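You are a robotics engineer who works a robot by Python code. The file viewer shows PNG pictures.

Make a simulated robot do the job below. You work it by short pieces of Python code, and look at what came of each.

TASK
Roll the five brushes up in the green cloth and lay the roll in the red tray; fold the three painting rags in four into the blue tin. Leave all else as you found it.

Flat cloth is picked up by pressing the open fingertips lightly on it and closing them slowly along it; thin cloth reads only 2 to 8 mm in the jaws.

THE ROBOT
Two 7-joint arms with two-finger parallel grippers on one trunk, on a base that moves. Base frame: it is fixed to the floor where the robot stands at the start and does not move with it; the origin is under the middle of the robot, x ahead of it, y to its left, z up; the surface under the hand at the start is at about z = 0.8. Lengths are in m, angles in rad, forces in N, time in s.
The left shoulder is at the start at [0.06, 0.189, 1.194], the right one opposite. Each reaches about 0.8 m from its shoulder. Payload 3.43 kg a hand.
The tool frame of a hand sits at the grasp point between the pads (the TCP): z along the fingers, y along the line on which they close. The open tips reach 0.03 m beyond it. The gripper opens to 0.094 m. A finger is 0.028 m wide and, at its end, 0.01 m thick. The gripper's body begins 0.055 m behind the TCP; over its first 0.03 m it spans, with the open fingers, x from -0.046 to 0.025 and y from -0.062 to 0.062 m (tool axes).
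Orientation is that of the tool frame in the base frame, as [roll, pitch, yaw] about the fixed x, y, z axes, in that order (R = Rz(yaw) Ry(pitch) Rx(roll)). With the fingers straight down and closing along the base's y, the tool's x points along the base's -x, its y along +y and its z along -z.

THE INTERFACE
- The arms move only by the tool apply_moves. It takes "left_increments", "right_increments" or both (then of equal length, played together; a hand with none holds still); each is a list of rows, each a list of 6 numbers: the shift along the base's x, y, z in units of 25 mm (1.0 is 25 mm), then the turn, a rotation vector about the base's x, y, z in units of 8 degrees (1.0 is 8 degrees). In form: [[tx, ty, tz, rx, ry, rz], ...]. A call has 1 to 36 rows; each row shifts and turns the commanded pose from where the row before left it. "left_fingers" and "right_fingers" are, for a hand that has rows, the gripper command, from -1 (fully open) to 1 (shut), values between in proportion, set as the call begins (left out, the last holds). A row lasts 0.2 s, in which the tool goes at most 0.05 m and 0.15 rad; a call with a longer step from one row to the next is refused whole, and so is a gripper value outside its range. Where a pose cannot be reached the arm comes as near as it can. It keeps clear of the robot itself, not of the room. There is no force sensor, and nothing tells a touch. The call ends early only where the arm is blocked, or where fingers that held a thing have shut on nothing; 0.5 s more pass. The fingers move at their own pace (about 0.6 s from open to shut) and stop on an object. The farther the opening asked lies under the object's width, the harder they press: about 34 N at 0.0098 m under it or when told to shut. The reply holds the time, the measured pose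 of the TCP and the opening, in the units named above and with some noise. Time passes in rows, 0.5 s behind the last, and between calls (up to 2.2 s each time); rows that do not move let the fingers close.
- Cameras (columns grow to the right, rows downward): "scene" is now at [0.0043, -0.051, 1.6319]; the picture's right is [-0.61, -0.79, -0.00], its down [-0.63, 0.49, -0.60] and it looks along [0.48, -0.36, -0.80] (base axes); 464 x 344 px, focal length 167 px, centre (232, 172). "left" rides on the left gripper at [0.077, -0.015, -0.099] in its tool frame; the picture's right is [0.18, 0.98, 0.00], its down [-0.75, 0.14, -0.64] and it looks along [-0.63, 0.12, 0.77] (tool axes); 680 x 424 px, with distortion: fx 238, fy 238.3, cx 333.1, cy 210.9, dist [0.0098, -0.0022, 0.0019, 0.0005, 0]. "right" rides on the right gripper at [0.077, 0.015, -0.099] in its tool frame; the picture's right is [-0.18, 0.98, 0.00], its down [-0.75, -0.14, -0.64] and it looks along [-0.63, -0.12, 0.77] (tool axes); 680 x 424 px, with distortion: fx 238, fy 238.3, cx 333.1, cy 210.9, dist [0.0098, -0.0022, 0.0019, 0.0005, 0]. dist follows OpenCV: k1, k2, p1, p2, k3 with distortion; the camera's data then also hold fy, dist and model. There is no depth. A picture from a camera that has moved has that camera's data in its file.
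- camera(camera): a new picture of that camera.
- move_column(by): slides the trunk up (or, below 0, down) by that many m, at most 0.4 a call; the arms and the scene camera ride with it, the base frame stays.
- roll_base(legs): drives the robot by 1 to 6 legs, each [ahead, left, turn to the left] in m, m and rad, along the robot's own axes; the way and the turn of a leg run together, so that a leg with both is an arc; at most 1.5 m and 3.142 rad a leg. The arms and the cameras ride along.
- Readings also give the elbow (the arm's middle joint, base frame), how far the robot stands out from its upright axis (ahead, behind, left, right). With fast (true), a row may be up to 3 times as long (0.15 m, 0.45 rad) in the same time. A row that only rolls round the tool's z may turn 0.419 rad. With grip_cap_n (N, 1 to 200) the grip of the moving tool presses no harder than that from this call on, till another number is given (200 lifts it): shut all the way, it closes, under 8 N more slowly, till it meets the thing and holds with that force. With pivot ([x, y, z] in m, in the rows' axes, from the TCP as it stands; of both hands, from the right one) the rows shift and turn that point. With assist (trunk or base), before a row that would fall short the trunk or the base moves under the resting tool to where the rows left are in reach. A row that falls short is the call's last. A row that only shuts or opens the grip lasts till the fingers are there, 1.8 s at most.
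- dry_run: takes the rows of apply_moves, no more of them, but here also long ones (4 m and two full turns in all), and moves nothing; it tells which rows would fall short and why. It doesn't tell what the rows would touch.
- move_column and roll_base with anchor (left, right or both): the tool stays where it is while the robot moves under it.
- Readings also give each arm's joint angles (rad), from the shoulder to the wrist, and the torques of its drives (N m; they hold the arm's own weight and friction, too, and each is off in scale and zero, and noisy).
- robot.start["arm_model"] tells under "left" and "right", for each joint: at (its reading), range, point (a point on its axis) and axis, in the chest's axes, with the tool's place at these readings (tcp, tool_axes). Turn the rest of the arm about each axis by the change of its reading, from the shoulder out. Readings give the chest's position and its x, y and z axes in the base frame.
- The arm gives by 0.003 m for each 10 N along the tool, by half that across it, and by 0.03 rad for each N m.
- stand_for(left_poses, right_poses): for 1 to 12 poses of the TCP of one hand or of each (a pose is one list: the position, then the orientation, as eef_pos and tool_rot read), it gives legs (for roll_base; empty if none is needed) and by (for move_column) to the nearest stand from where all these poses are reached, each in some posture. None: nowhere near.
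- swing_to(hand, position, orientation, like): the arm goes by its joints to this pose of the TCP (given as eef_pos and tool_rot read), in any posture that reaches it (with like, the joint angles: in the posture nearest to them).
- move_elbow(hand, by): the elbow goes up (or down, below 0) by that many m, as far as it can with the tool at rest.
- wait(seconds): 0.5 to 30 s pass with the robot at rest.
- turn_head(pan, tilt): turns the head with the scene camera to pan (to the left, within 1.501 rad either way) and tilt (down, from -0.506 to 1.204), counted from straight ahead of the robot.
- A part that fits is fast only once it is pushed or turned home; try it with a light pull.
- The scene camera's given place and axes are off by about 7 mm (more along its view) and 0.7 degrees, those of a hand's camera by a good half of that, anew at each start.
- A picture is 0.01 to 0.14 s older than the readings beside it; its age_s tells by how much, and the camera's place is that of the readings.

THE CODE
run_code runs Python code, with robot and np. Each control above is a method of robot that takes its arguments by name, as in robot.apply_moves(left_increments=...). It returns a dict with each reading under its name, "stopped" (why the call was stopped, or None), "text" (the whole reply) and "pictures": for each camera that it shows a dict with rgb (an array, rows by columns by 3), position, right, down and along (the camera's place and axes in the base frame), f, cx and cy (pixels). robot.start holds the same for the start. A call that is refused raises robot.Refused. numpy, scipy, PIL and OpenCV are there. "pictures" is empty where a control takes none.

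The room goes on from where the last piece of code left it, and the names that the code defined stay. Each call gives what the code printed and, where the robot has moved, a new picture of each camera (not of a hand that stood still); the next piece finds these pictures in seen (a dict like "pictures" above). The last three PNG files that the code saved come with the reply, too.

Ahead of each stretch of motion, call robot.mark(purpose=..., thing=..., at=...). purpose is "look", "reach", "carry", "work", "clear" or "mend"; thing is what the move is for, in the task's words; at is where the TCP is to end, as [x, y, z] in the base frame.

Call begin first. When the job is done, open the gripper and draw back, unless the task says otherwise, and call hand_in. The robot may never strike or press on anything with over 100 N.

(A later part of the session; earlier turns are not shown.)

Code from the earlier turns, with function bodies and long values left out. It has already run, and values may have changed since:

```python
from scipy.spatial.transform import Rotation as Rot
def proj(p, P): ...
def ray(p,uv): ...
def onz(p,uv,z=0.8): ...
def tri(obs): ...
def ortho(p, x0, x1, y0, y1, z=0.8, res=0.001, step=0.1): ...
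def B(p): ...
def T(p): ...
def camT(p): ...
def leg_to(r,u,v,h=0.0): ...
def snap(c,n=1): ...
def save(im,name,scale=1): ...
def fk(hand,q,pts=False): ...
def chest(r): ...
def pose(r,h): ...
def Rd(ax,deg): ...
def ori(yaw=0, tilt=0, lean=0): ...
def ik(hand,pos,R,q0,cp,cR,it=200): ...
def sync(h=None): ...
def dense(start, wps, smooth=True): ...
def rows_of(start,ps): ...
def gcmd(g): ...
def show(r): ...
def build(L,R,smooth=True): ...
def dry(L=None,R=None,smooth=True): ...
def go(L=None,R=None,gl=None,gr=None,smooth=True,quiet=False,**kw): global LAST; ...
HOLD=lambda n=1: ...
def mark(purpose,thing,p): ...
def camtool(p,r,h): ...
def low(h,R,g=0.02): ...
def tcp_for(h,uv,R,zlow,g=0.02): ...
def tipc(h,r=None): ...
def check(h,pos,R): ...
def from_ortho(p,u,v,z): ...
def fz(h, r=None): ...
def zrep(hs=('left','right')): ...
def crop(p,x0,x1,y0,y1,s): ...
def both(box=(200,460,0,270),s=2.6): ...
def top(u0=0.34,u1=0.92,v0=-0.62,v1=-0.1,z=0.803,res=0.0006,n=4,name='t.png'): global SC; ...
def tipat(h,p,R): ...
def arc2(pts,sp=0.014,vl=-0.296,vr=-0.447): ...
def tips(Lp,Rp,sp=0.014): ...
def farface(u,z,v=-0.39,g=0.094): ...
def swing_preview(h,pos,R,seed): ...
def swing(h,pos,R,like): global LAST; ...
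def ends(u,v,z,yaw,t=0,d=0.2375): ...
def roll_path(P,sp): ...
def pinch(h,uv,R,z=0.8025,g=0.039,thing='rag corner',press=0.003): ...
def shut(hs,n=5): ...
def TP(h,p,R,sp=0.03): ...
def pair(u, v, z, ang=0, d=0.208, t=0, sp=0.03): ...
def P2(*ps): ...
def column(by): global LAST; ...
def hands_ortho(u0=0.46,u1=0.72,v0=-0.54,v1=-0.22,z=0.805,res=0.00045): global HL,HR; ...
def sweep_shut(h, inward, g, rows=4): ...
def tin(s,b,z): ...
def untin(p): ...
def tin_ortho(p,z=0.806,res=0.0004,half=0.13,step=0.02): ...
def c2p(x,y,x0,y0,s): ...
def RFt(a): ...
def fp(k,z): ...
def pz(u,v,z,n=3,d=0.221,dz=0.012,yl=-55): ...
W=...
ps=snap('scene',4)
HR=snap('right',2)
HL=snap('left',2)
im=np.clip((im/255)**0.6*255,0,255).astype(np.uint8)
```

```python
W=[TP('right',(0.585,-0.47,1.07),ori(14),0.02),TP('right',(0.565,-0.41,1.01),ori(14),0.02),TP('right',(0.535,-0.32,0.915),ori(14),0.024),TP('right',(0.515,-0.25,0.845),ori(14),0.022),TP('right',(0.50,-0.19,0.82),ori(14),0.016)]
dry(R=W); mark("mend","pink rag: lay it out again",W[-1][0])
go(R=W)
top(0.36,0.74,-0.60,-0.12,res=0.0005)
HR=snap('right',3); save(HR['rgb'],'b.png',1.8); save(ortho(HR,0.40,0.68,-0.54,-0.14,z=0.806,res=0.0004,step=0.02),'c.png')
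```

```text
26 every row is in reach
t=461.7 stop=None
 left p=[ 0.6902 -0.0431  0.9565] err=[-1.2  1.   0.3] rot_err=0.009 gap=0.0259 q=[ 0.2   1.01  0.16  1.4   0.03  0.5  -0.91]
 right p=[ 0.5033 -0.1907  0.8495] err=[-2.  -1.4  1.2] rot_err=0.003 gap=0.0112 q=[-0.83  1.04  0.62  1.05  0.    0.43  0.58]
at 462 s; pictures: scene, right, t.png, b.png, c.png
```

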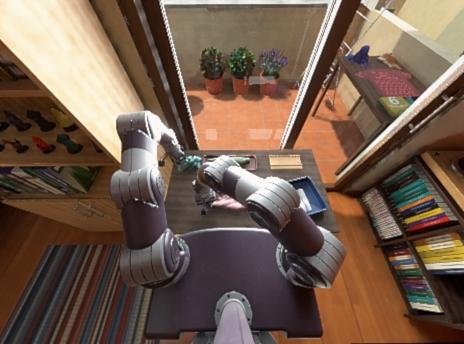

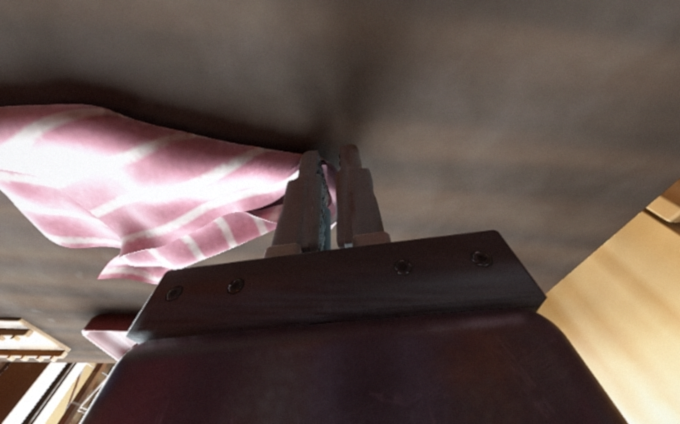

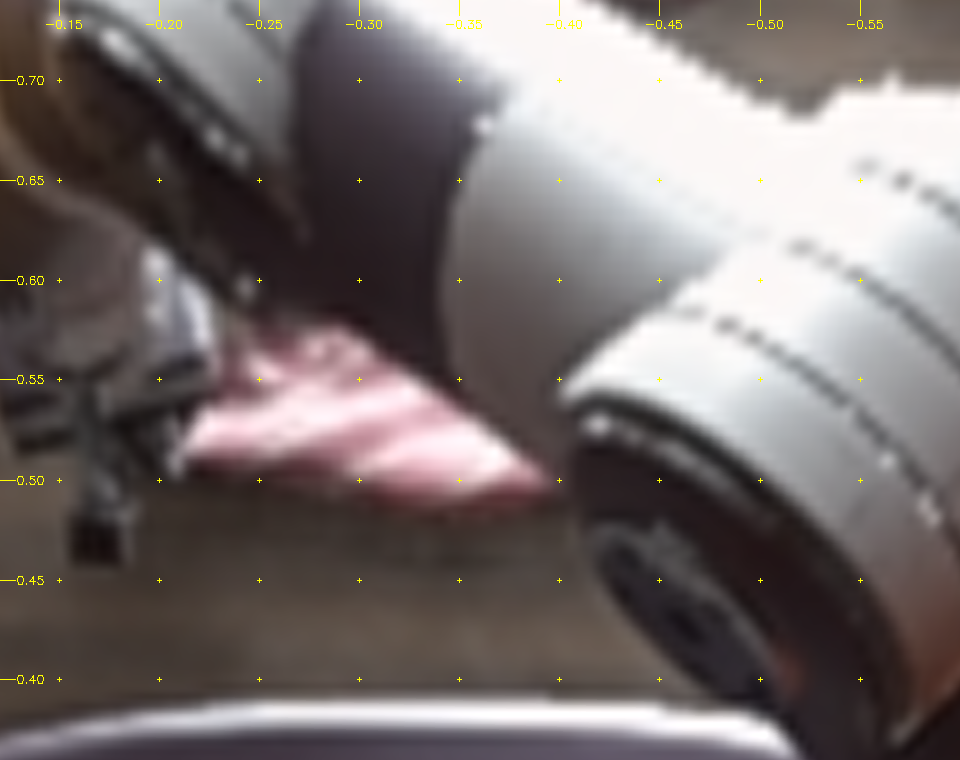

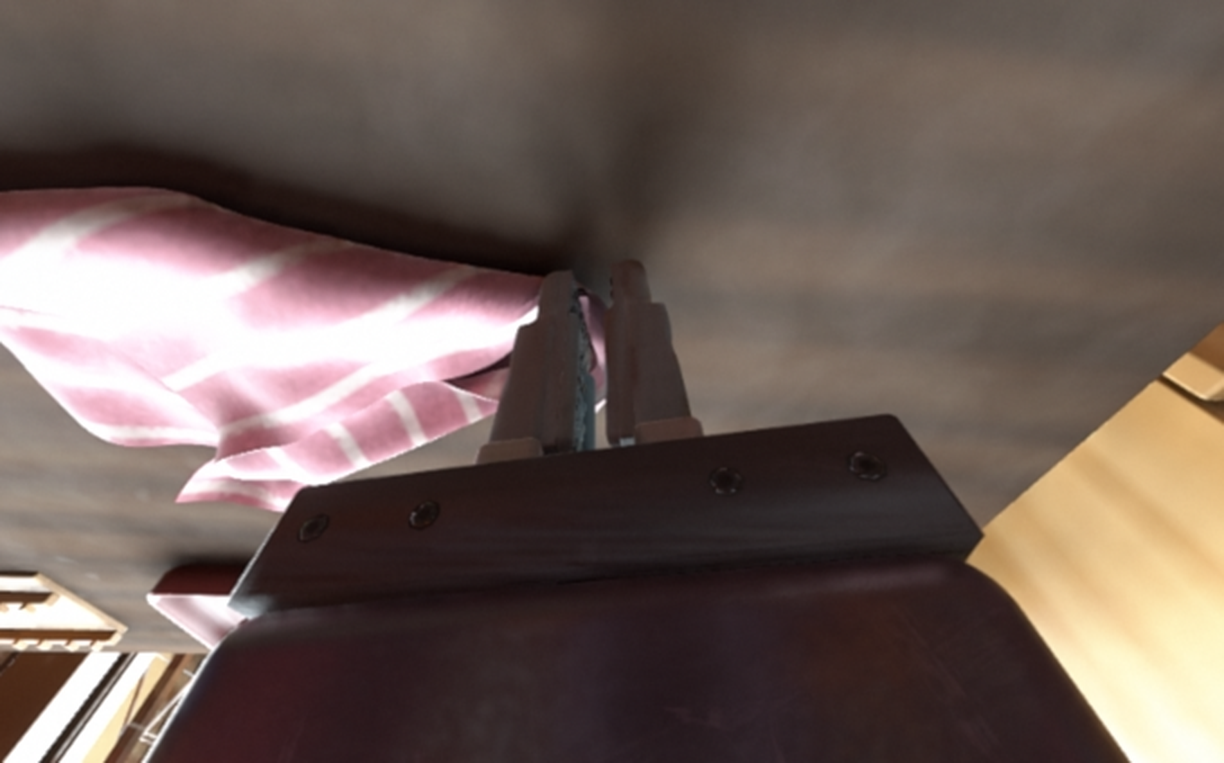

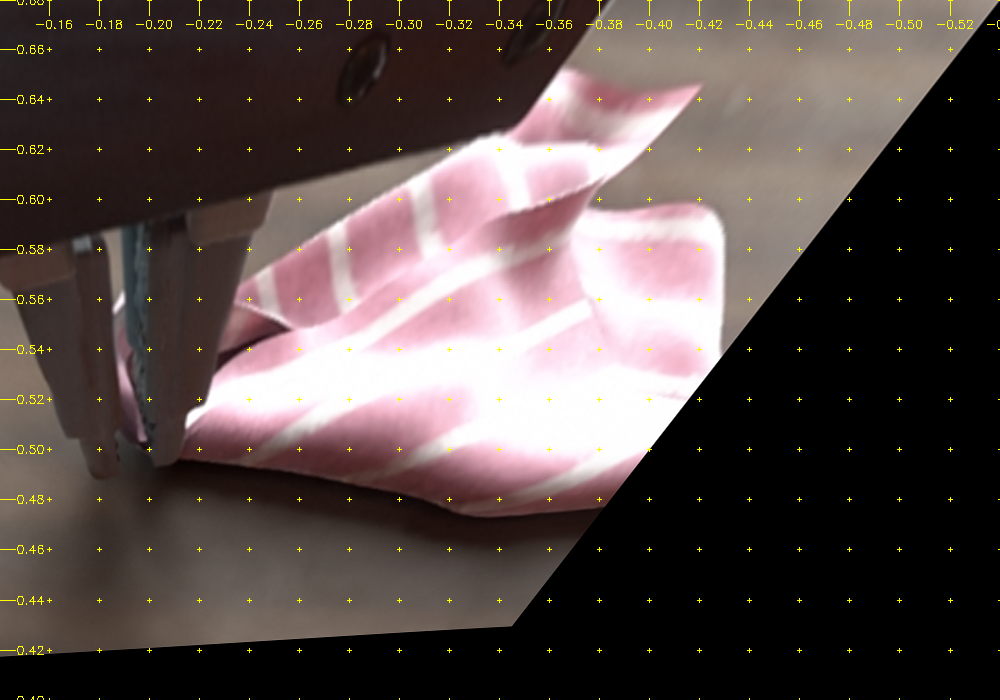

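```python
mark("clear","pink rag",tipat('right',(0.60,-0.41,0.895),ori(90)))
W=[TP('right',(0.50,-0.19,0.822),ori(14),2),TP('right',(0.505,-0.195,0.865),ori(20),2),TP('right',(0.55,-0.31,0.90),ori(52),4),TP('right',(0.59,-0.41,0.895),ori(88),5)]
go(R=W,gr=0.042)
top(0.38,0.72,-0.54,-0.12,res=0.00045)
HR=snap('right',3); save(crop(HR,200,560,0,260,3),'b.png'); save(ortho(HR,0.42,0.68,-0.52,-0.14,z=0.806,res=0.0004,step=0.02),'c.png')
```

```text
t=464.8 stop=None
 left p=[ 0.6901 -0.0432  0.9567] err=[-1.4  0.8  0.5] rot_err=0.009 gap=0.0259 q=[ 0.2   1.01  0.16  1.4   0.03  0.49 -0.91]
 right p=[ 0.5887 -0.4064  0.924 ] err=[-2.1 -1.7  0.7] rot_err=0.008 gap=0.0421 q=[-0.28  0.69  0.73  1.35 -0.    0.38 -1.26]
at 465 s; pictures: scene, right, t.png, b.png, c.png
```

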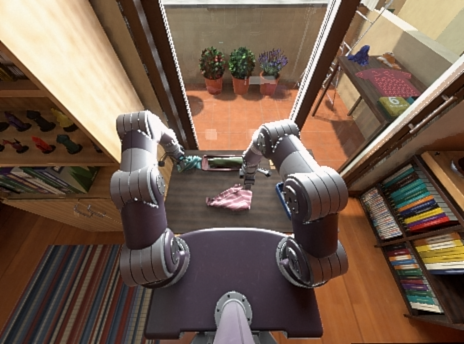

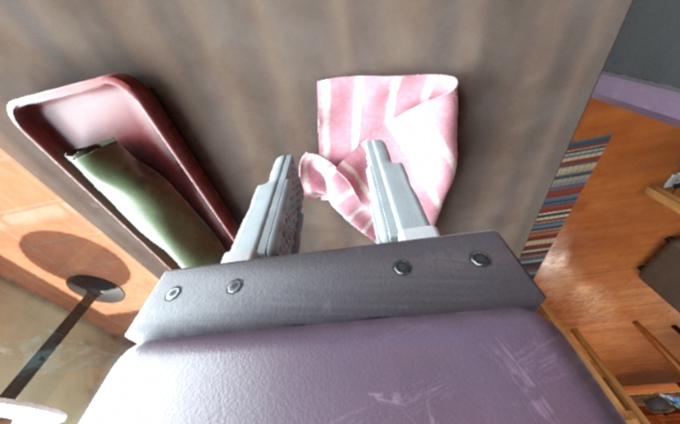

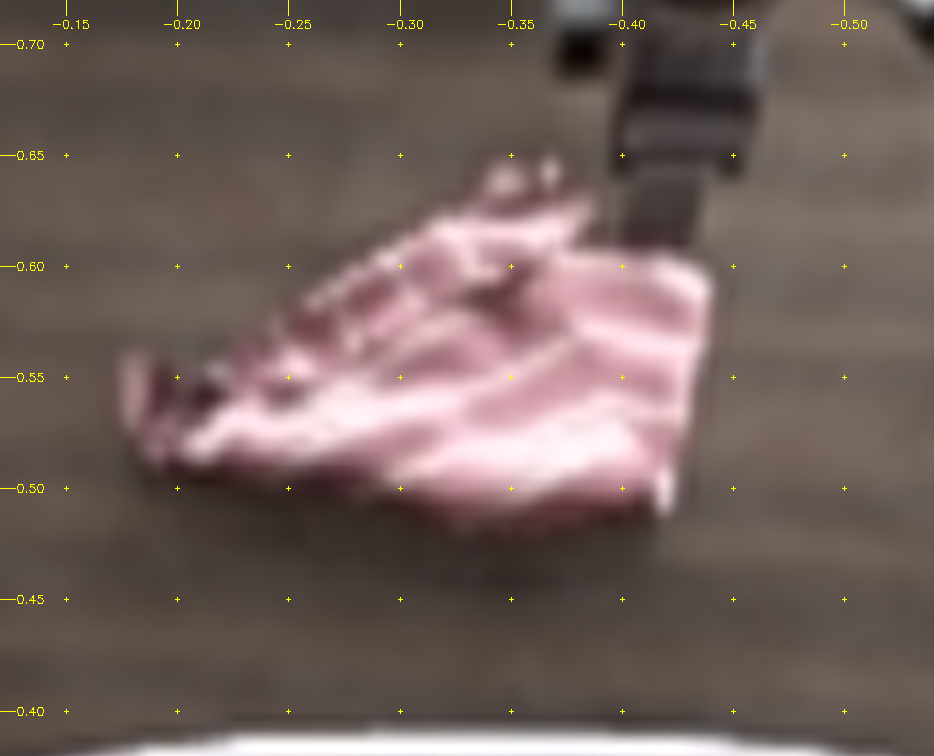

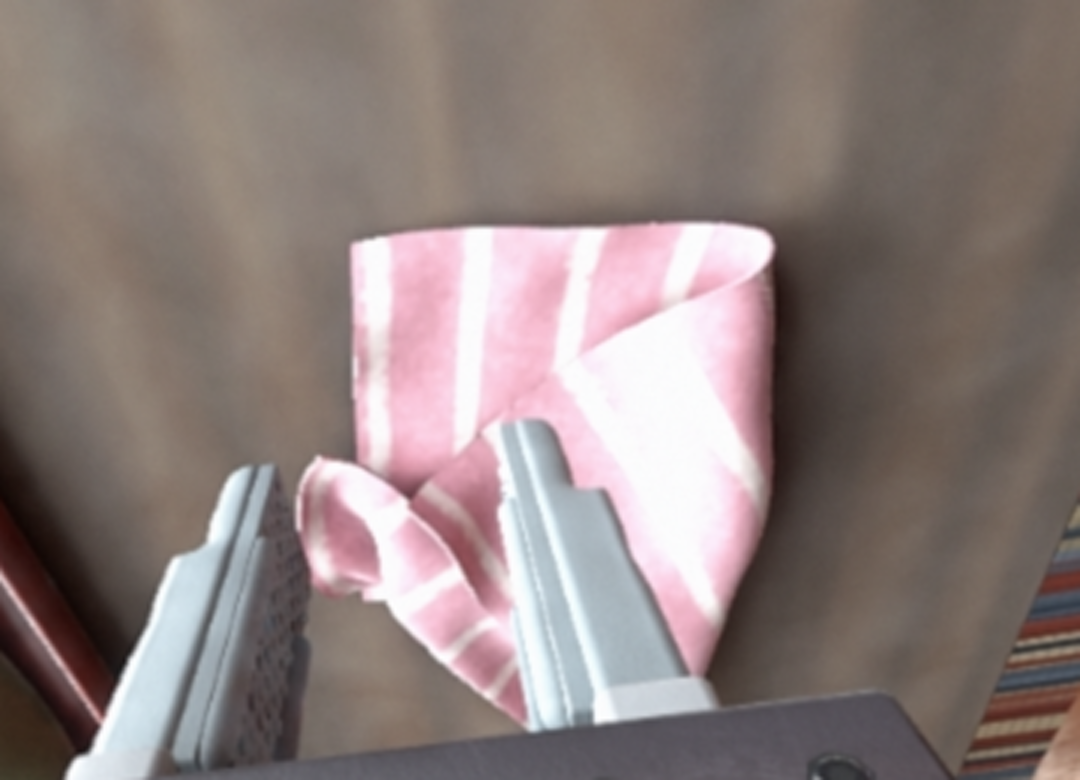

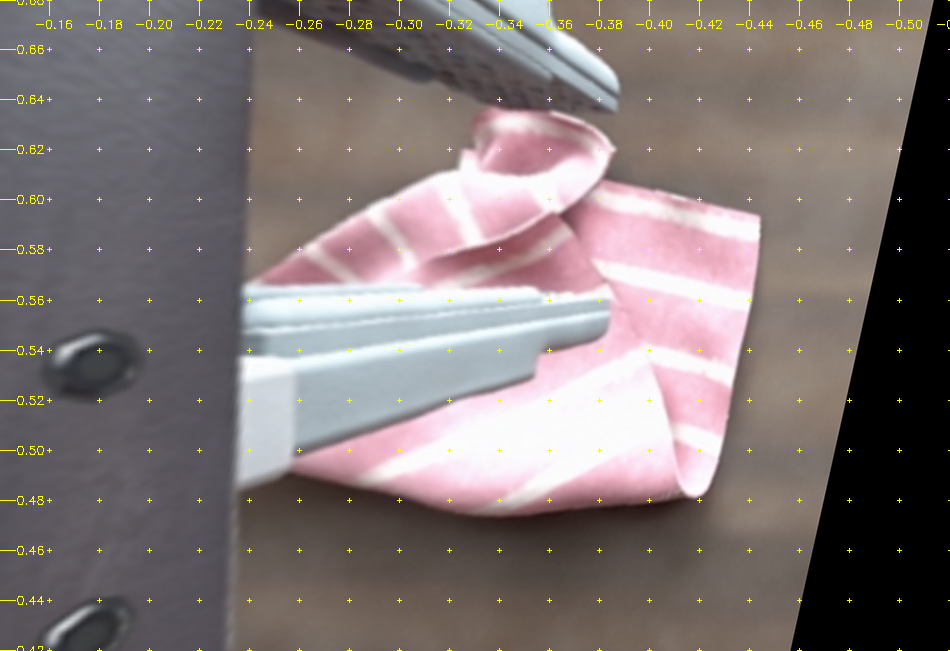

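```python
HR=snap('right',6); ps=snap('scene',6)
save(crop(HR,290,380,135,235,11),'b.png')
im=crop(ps,200,260,178,216,20); save(im,'s.png')
print(HR['position'])
# earlier view: corner at ortho (0.645,-0.42,0.806) seen from the holding pose
cam0=np.array([0.5033,-0.1907,0.8495])+ori(14)@np.array([0.077,0.015,-0.099]); d0=np.array([0.645,-0.42,0.806])-cam0
d1=np.array([0.62,-0.386,0.806])-HR['position']
A_=np.zeros((3,3)); b_=np.zeros(3)
for o,d_ in ((cam0,d0),(HR['position'],d1)):
    d_=d_/np.linalg.norm(d_); M=np.eye(3)-np.outer(d_,d_); A_+=M; b_+=M@o
print(np.linalg.solve(A_,b_))
```

```text
[ 0.57242433 -0.48315483  1.0235    ]
[ 0.61717906 -0.39289978  0.82306653]
at 465 s; pictures: b.png, s.png
```

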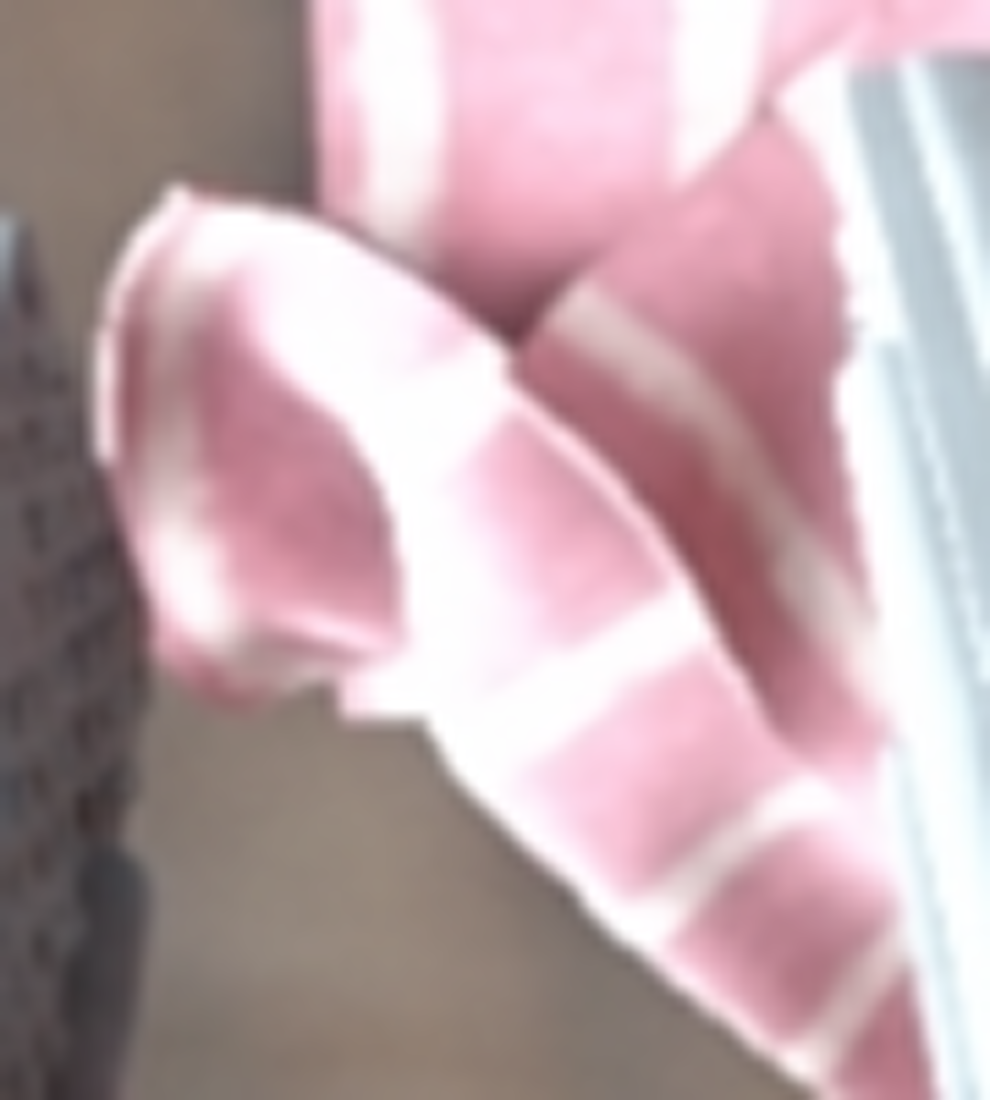

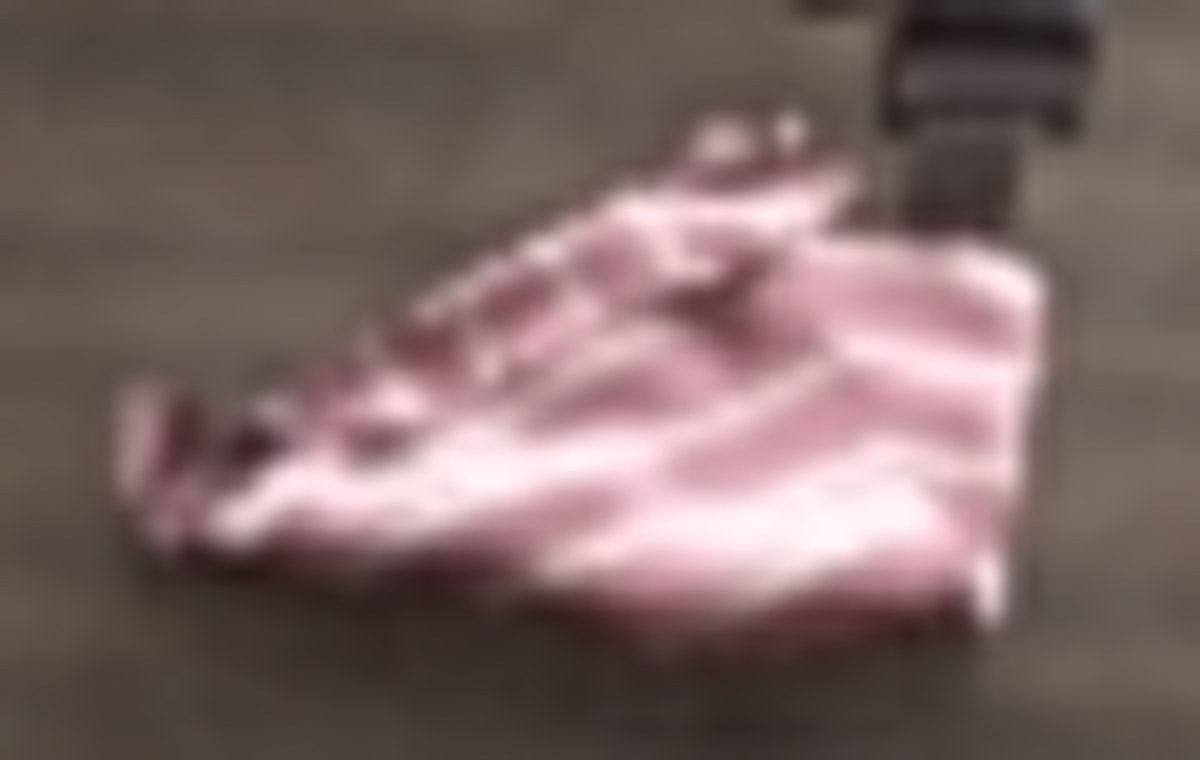

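```python
PR0=HR
WL=[TP('left',(0.62,-0.13,0.90),ori(-52,2),4),TP('left',(0.55,-0.205,0.868),ori(-65),5)]
WR=[TP('right',(0.605,-0.375,0.862),ori(118),9)]
dry(L=WL,R=WR); mark("reach","pink rag corners",WR[-1][0])
go(L=WL,R=WR,gl=0.04,gr=0.036)
HL=snap('left',4); HR=snap('right',4)
save(np.hstack([crop(HL,230,430,30,230,3.5),crop(HR,230,430,30,230,3.5)]),'b.png')
save(np.hstack([ortho(HL,0.48,0.62,-0.29,-0.15,z=0.815,res=0.0002,step=0.02),ortho(HR,0.53,0.67,-0.44,-0.30,z=0.82,res=0.0002,step=0.02)]),'c.png')
```

```text
10 every row is in reach
t=467.8 stop=None
 left p=[ 0.5501 -0.2093  0.895 ] err=[-1.6  1.   1. ] rot_err=0.007 gap=0.0400 q=[-0.21  0.88  0.4   1.75 -0.04  0.1  -0.87]
 right p=[ 0.6003 -0.3724  0.8914] err=[-2.7 -2.4  1.1] rot_err=0.004 gap=0.0360 q=[-0.35  0.84  0.68  1.21 -0.    0.4  -1.7 ]
at 468 s; pictures: scene, right, left, b.png, c.png
```

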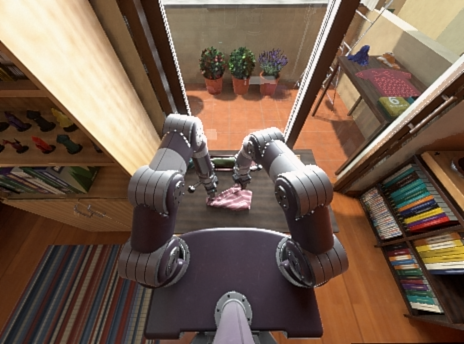

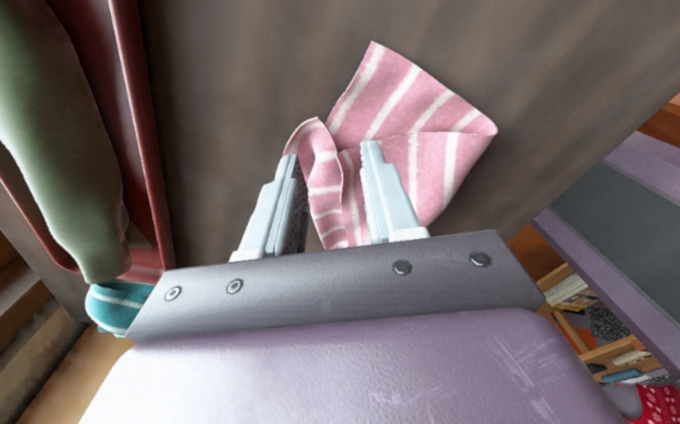

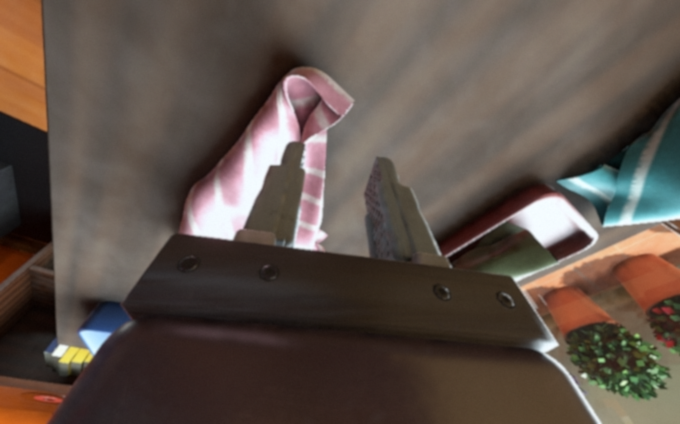

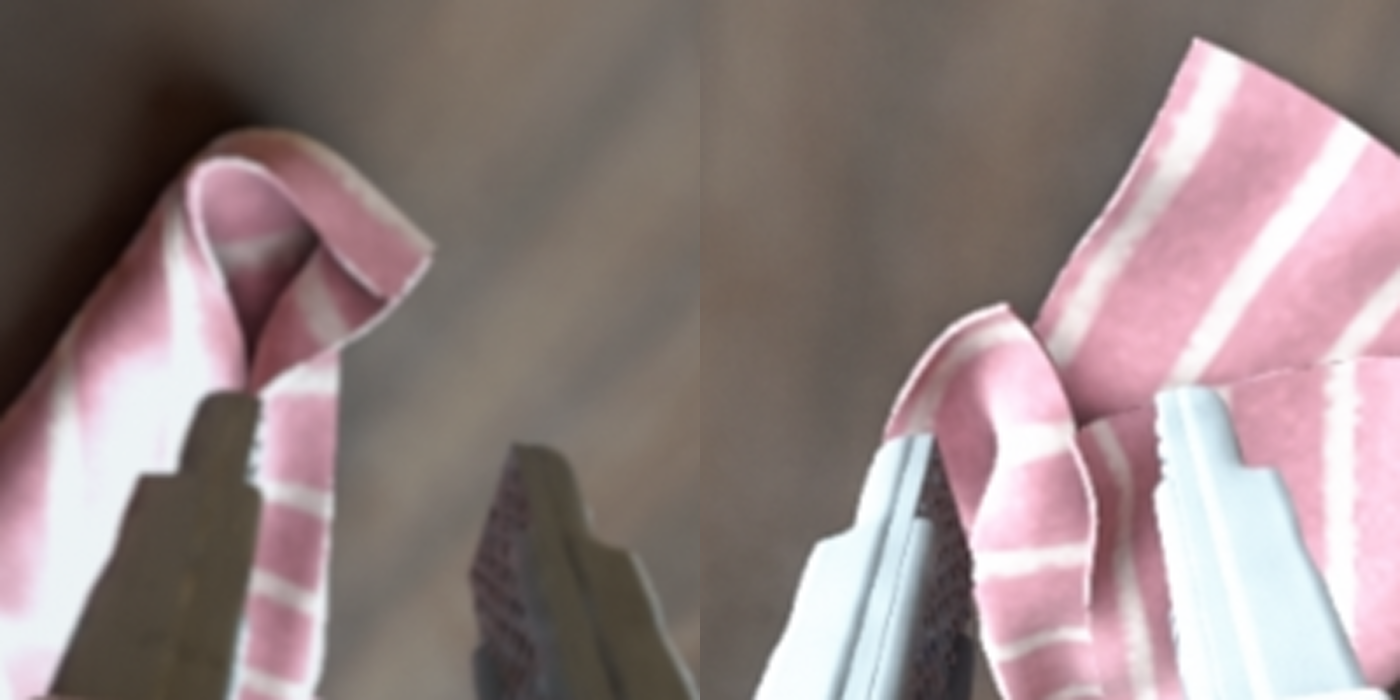

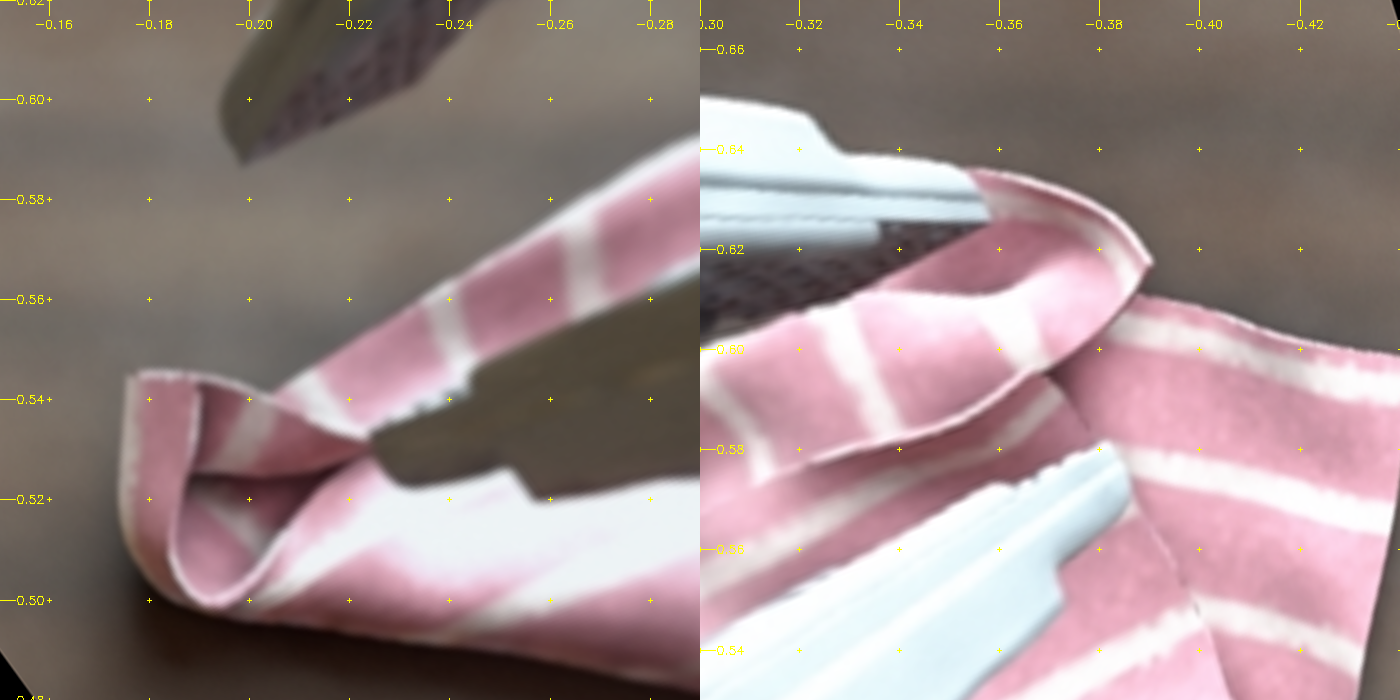

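```python
for n,a,b in (('A',(180,188),(305,303)),('s8',(505,372),(372,435)),('s7',(692,612),(392,555))):
    X,e=tri([(PR0,c2p(*a,290,135,11)),(HR,c2p(*b,230,30,3.5))]); print(n,np.round(X,4),e)
PL0=HL; PR1=HR
WL=[TP('left',(0.534,-0.186,0.852),ori(-5),8)]
WR=[TP('right',(0.606,-0.375,0.845),ori(125),8)]
mark("reach","pink rag corners",WL[-1][0]); go(L=WL,R=WR,gl=0.03,gr=0.03)
HL=snap('left',4); HR=snap('right',4)
save(np.hstack([crop(HL,260,420,70,230,4.4),crop(HR,250,410,70,230,4.4)]),'b.png')
save(crop(PL0,260,380,50,170,8),'c.png')
```

```text
A [ 0.6178 -0.3894  0.8153] [array([0.3, 0.5]), array([-0.1, -0.8])]
s8 [ 0.5949 -0.3632  0.8108] [array([0.3, 0.5]), array([-0. , -0.7])]
s7 [ 0.582  -0.339   0.8203] [array([0.3, 1. ]), array([ 0.1, -1.2])]
t=469.9 stop=None
 left p=[ 0.5381 -0.1863  0.8789] err=[-1.3  0.8  0.9] rot_err=0.007 gap=0.0299 q=[-0.15  0.86  0.53  1.7  -0.06  0.06  0.14]
 right p=[ 0.6004 -0.3719  0.8742] err=[-3.1 -1.5  0.9] rot_err=0.007 gap=0.0302 q=[-0.35  0.9   0.68  1.18 -0.02  0.38 -1.82]
at 470 s; pictures: scene, right, left, b.png, c.png
```

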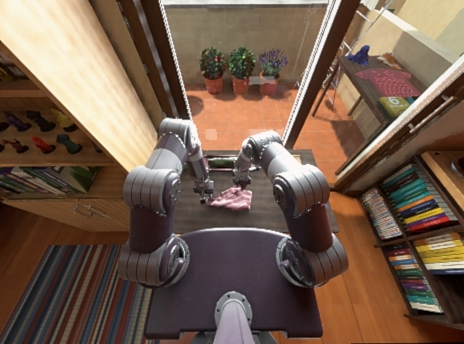

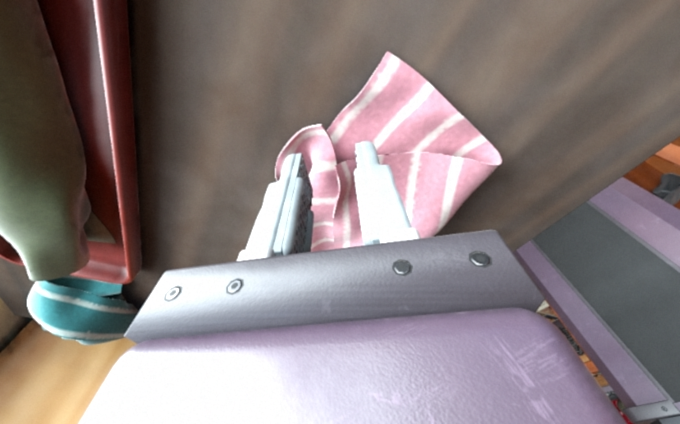

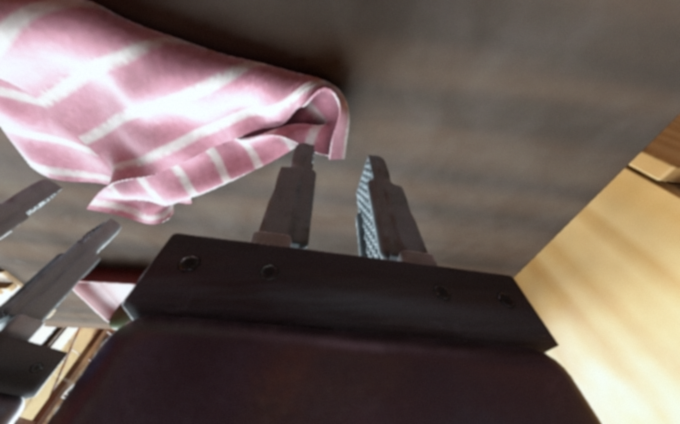

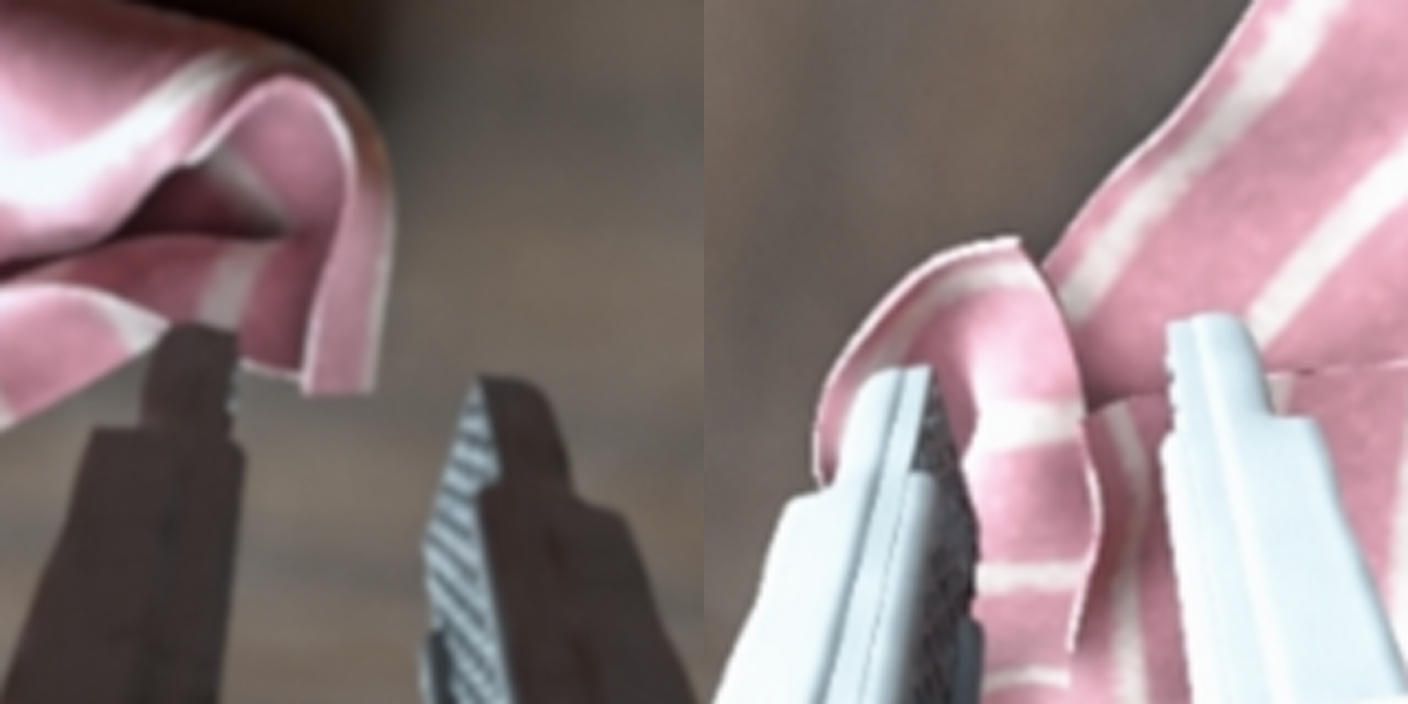

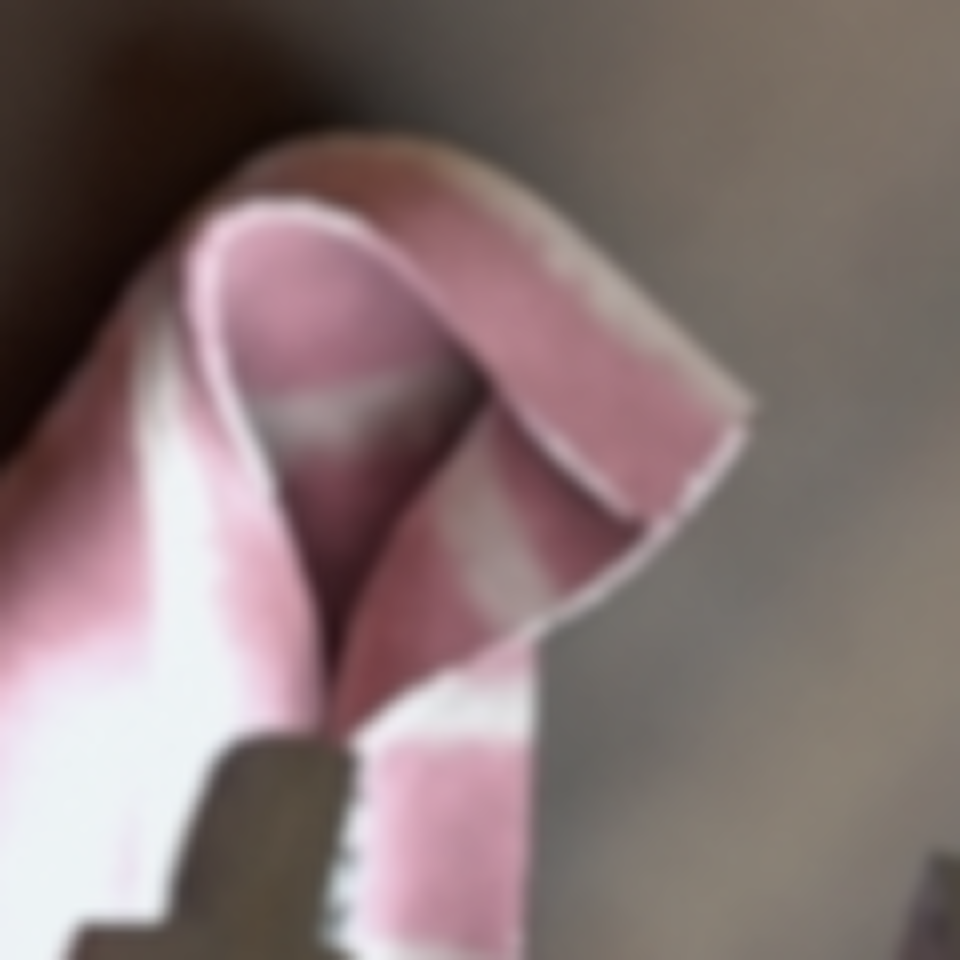

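```python
for n,a,b in (('B tip',(648,522),(305,392)),('B outer',(757,408),(376,390)),('loop',(225,215),(295,78))):
    X,e=tri([(PL0,c2p(*a,260,50,8)),(HL,c2p(*b,260,70,4.4))]); print(n,np.round(X,4),e)
X,e=tri([(PR0,c2p(180,188,290,135,11)),(HR,c2p(1018-704,238,250,70,4.4)),(HL,np.array([87,209.]))]); print('A',np.round(X,4),e)
for n,a,b in (('A',(180,188),(314,238)),('s8',(505,372),(383,425)),('s7',(692,612),(388,575))):
    X,e=tri([(PR0,c2p(*a,290,135,11)),(HR,c2p(*b,250,70,4.4))]); print(n,np.round(X,4),e)
save(crop(HL,70,200,150,240,9),'b.png')
```

```text
B tip [ 0.5427 -0.1884  0.8193] [array([0.1, 0.7]), array([ 0.5, -0.4])]
B outer [ 0.5459 -0.1761  0.8109] [array([-0. , -0.3]), array([-0.2,  0.2])]
loop [ 0.4997 -0.194   0.7997] [array([0.2, 0.9]), array([ 0.6, -0.6])]
A [ 0.616  -0.3908  0.8171] [array([ 1.7, -0.4]), array([ 2.7, -1.8]), array([3. , 3.1])]
A [ 0.6174 -0.3899  0.8174] [array([0.5, 0.9]), array([ 0.1, -1.4])]
s8 [ 0.5944 -0.3652  0.8155] [array([0.4, 1.1]), array([ 0.4, -1.5])]
s7 [ 0.582  -0.3405  0.8218] [array([0.2, 0.7]), array([ 0.3, -0.8])]
at 470 s; pictures: b.png
```

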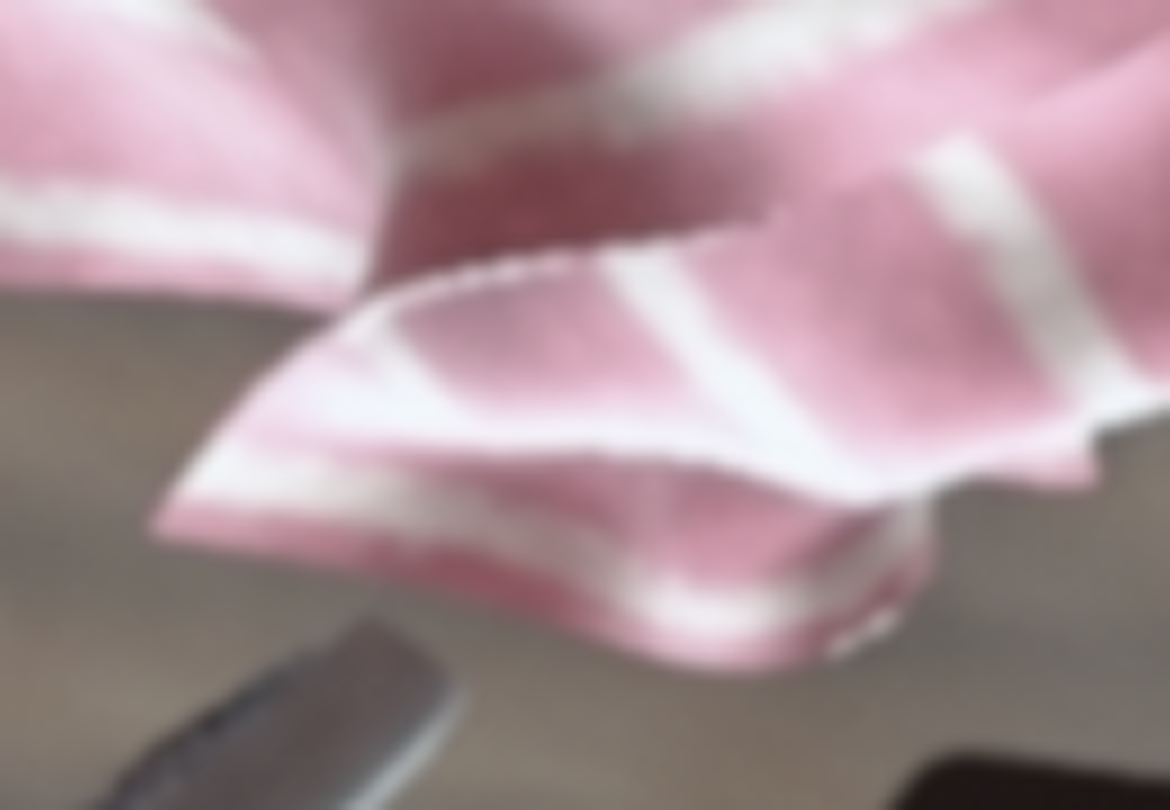

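```python
RZ=ori(-2)
cd=np.array([0.819,0.574,0]); RS=Rot.from_rotvec(np.radians(3.5)*np.array([-cd[1],cd[0],0])).as_matrix()@ori(125)
print((RS@np.array([0,0.02,0])),(RS@np.array([0,-0.02,0])))
WL=[TP('left',(0.533,-0.1835,0.825),RZ,2),TP('left',(0.533,-0.1835,0.812),RZ,2),TP('left',(0.533,-0.1835,0.8065),RZ,1)]
WR=[TP('right',(0.610,-0.377,0.825),RS,2),TP('right',(0.610,-0.377,0.812),RS,2),TP('right',(0.610,-0.377,0.8058),RS,1)]
mark("reach","pink rag corners",WR[-1][0]); go(L=WL,R=WR); zrep(); print(tipc('left'),tipc('right'))
HL=snap('left',2); HR=snap('right',2)
save(np.hstack([crop(HL,260,420,70,230,4.4),crop(HR,250,410,70,230,4.4)]),'b.png')
```

```text
[-0.01635249 -0.01145011  0.00122112] [ 0.01635249  0.01145011 -0.00122112]
t=471.3 stop=None
 left p=[ 0.537  -0.1833  0.8334] err=[-1.4  1.1  0.9] rot_err=0.005 gap=0.0299 q=[-0.14  1.    0.56  1.57 -0.07  0.02  0.18]
 right p=[ 0.6062 -0.3732  0.8367] err=[-2.6 -1.9  2.7] rot_err=0.003 gap=0.0299 q=[-0.35  1.08  0.61  1.03 -0.03  0.47 -1.8 ]
left low cmd 0.8065 meas 0.8073 (array([-0.33, -0.2 , -0.04]), array([-9.99, -5.56,  0.26]))
right low cmd 0.8047 meas 0.8073 (array([-0.42, -0.28, -0.13]), array([-13.88,  -7.34,  -2.45]))
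[ 0.53148598 -0.18238713  0.80741776] [ 0.60725877 -0.3789096   0.80848479]
at 471 s; pictures: scene, right, left, b.png
```

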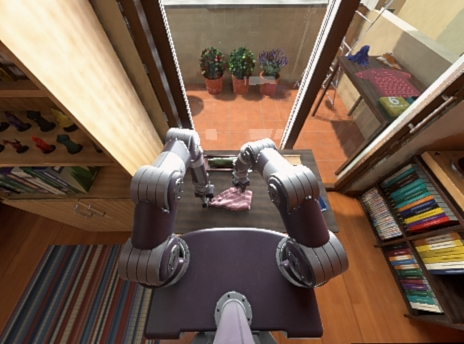

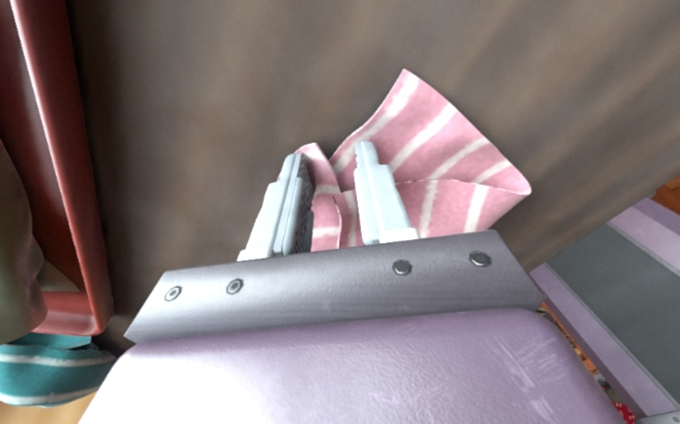

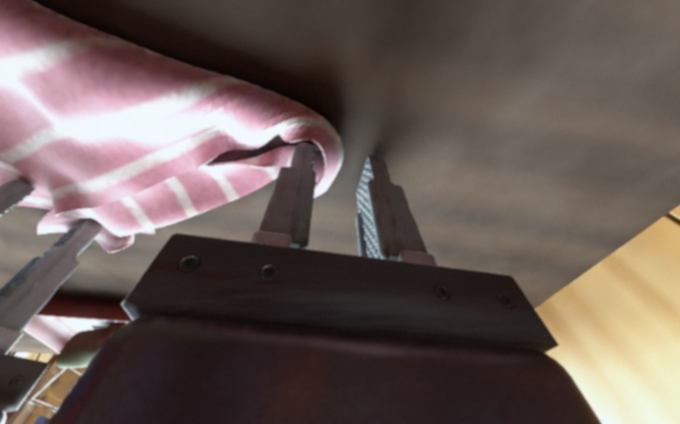

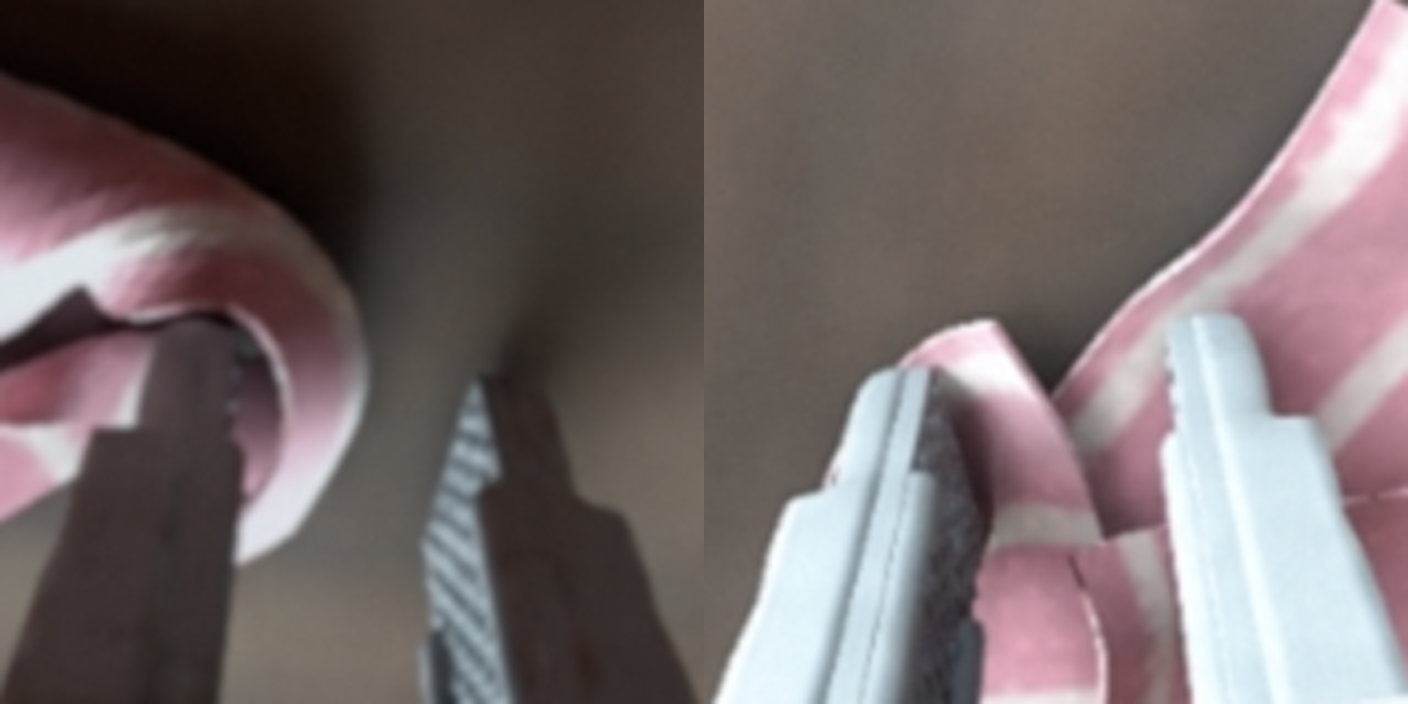

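```python
shut(['left','right'],5)
HL=snap('left',2); HR=snap('right',2)
save(np.hstack([crop(HL,260,420,70,230,4.4),crop(HR,250,410,70,230,4.4)]),'b.png')
```

```text
t=474.8 stop=None
 left p=[ 0.5372 -0.1838  0.8347] err=[-1.3  0.6  2.2] rot_err=0.004 gap=0.0036 q=[-0.14  1.    0.54  1.59 -0.04  0.01  0.15]
 right p=[ 0.6058 -0.3735  0.8358] err=[-3.1 -2.2  1.8] rot_err=0.004 gap=0.0018 q=[-0.35  1.08  0.61  1.03 -0.03  0.47 -1.81]
at 475 s; pictures: scene, right, left, b.png
```

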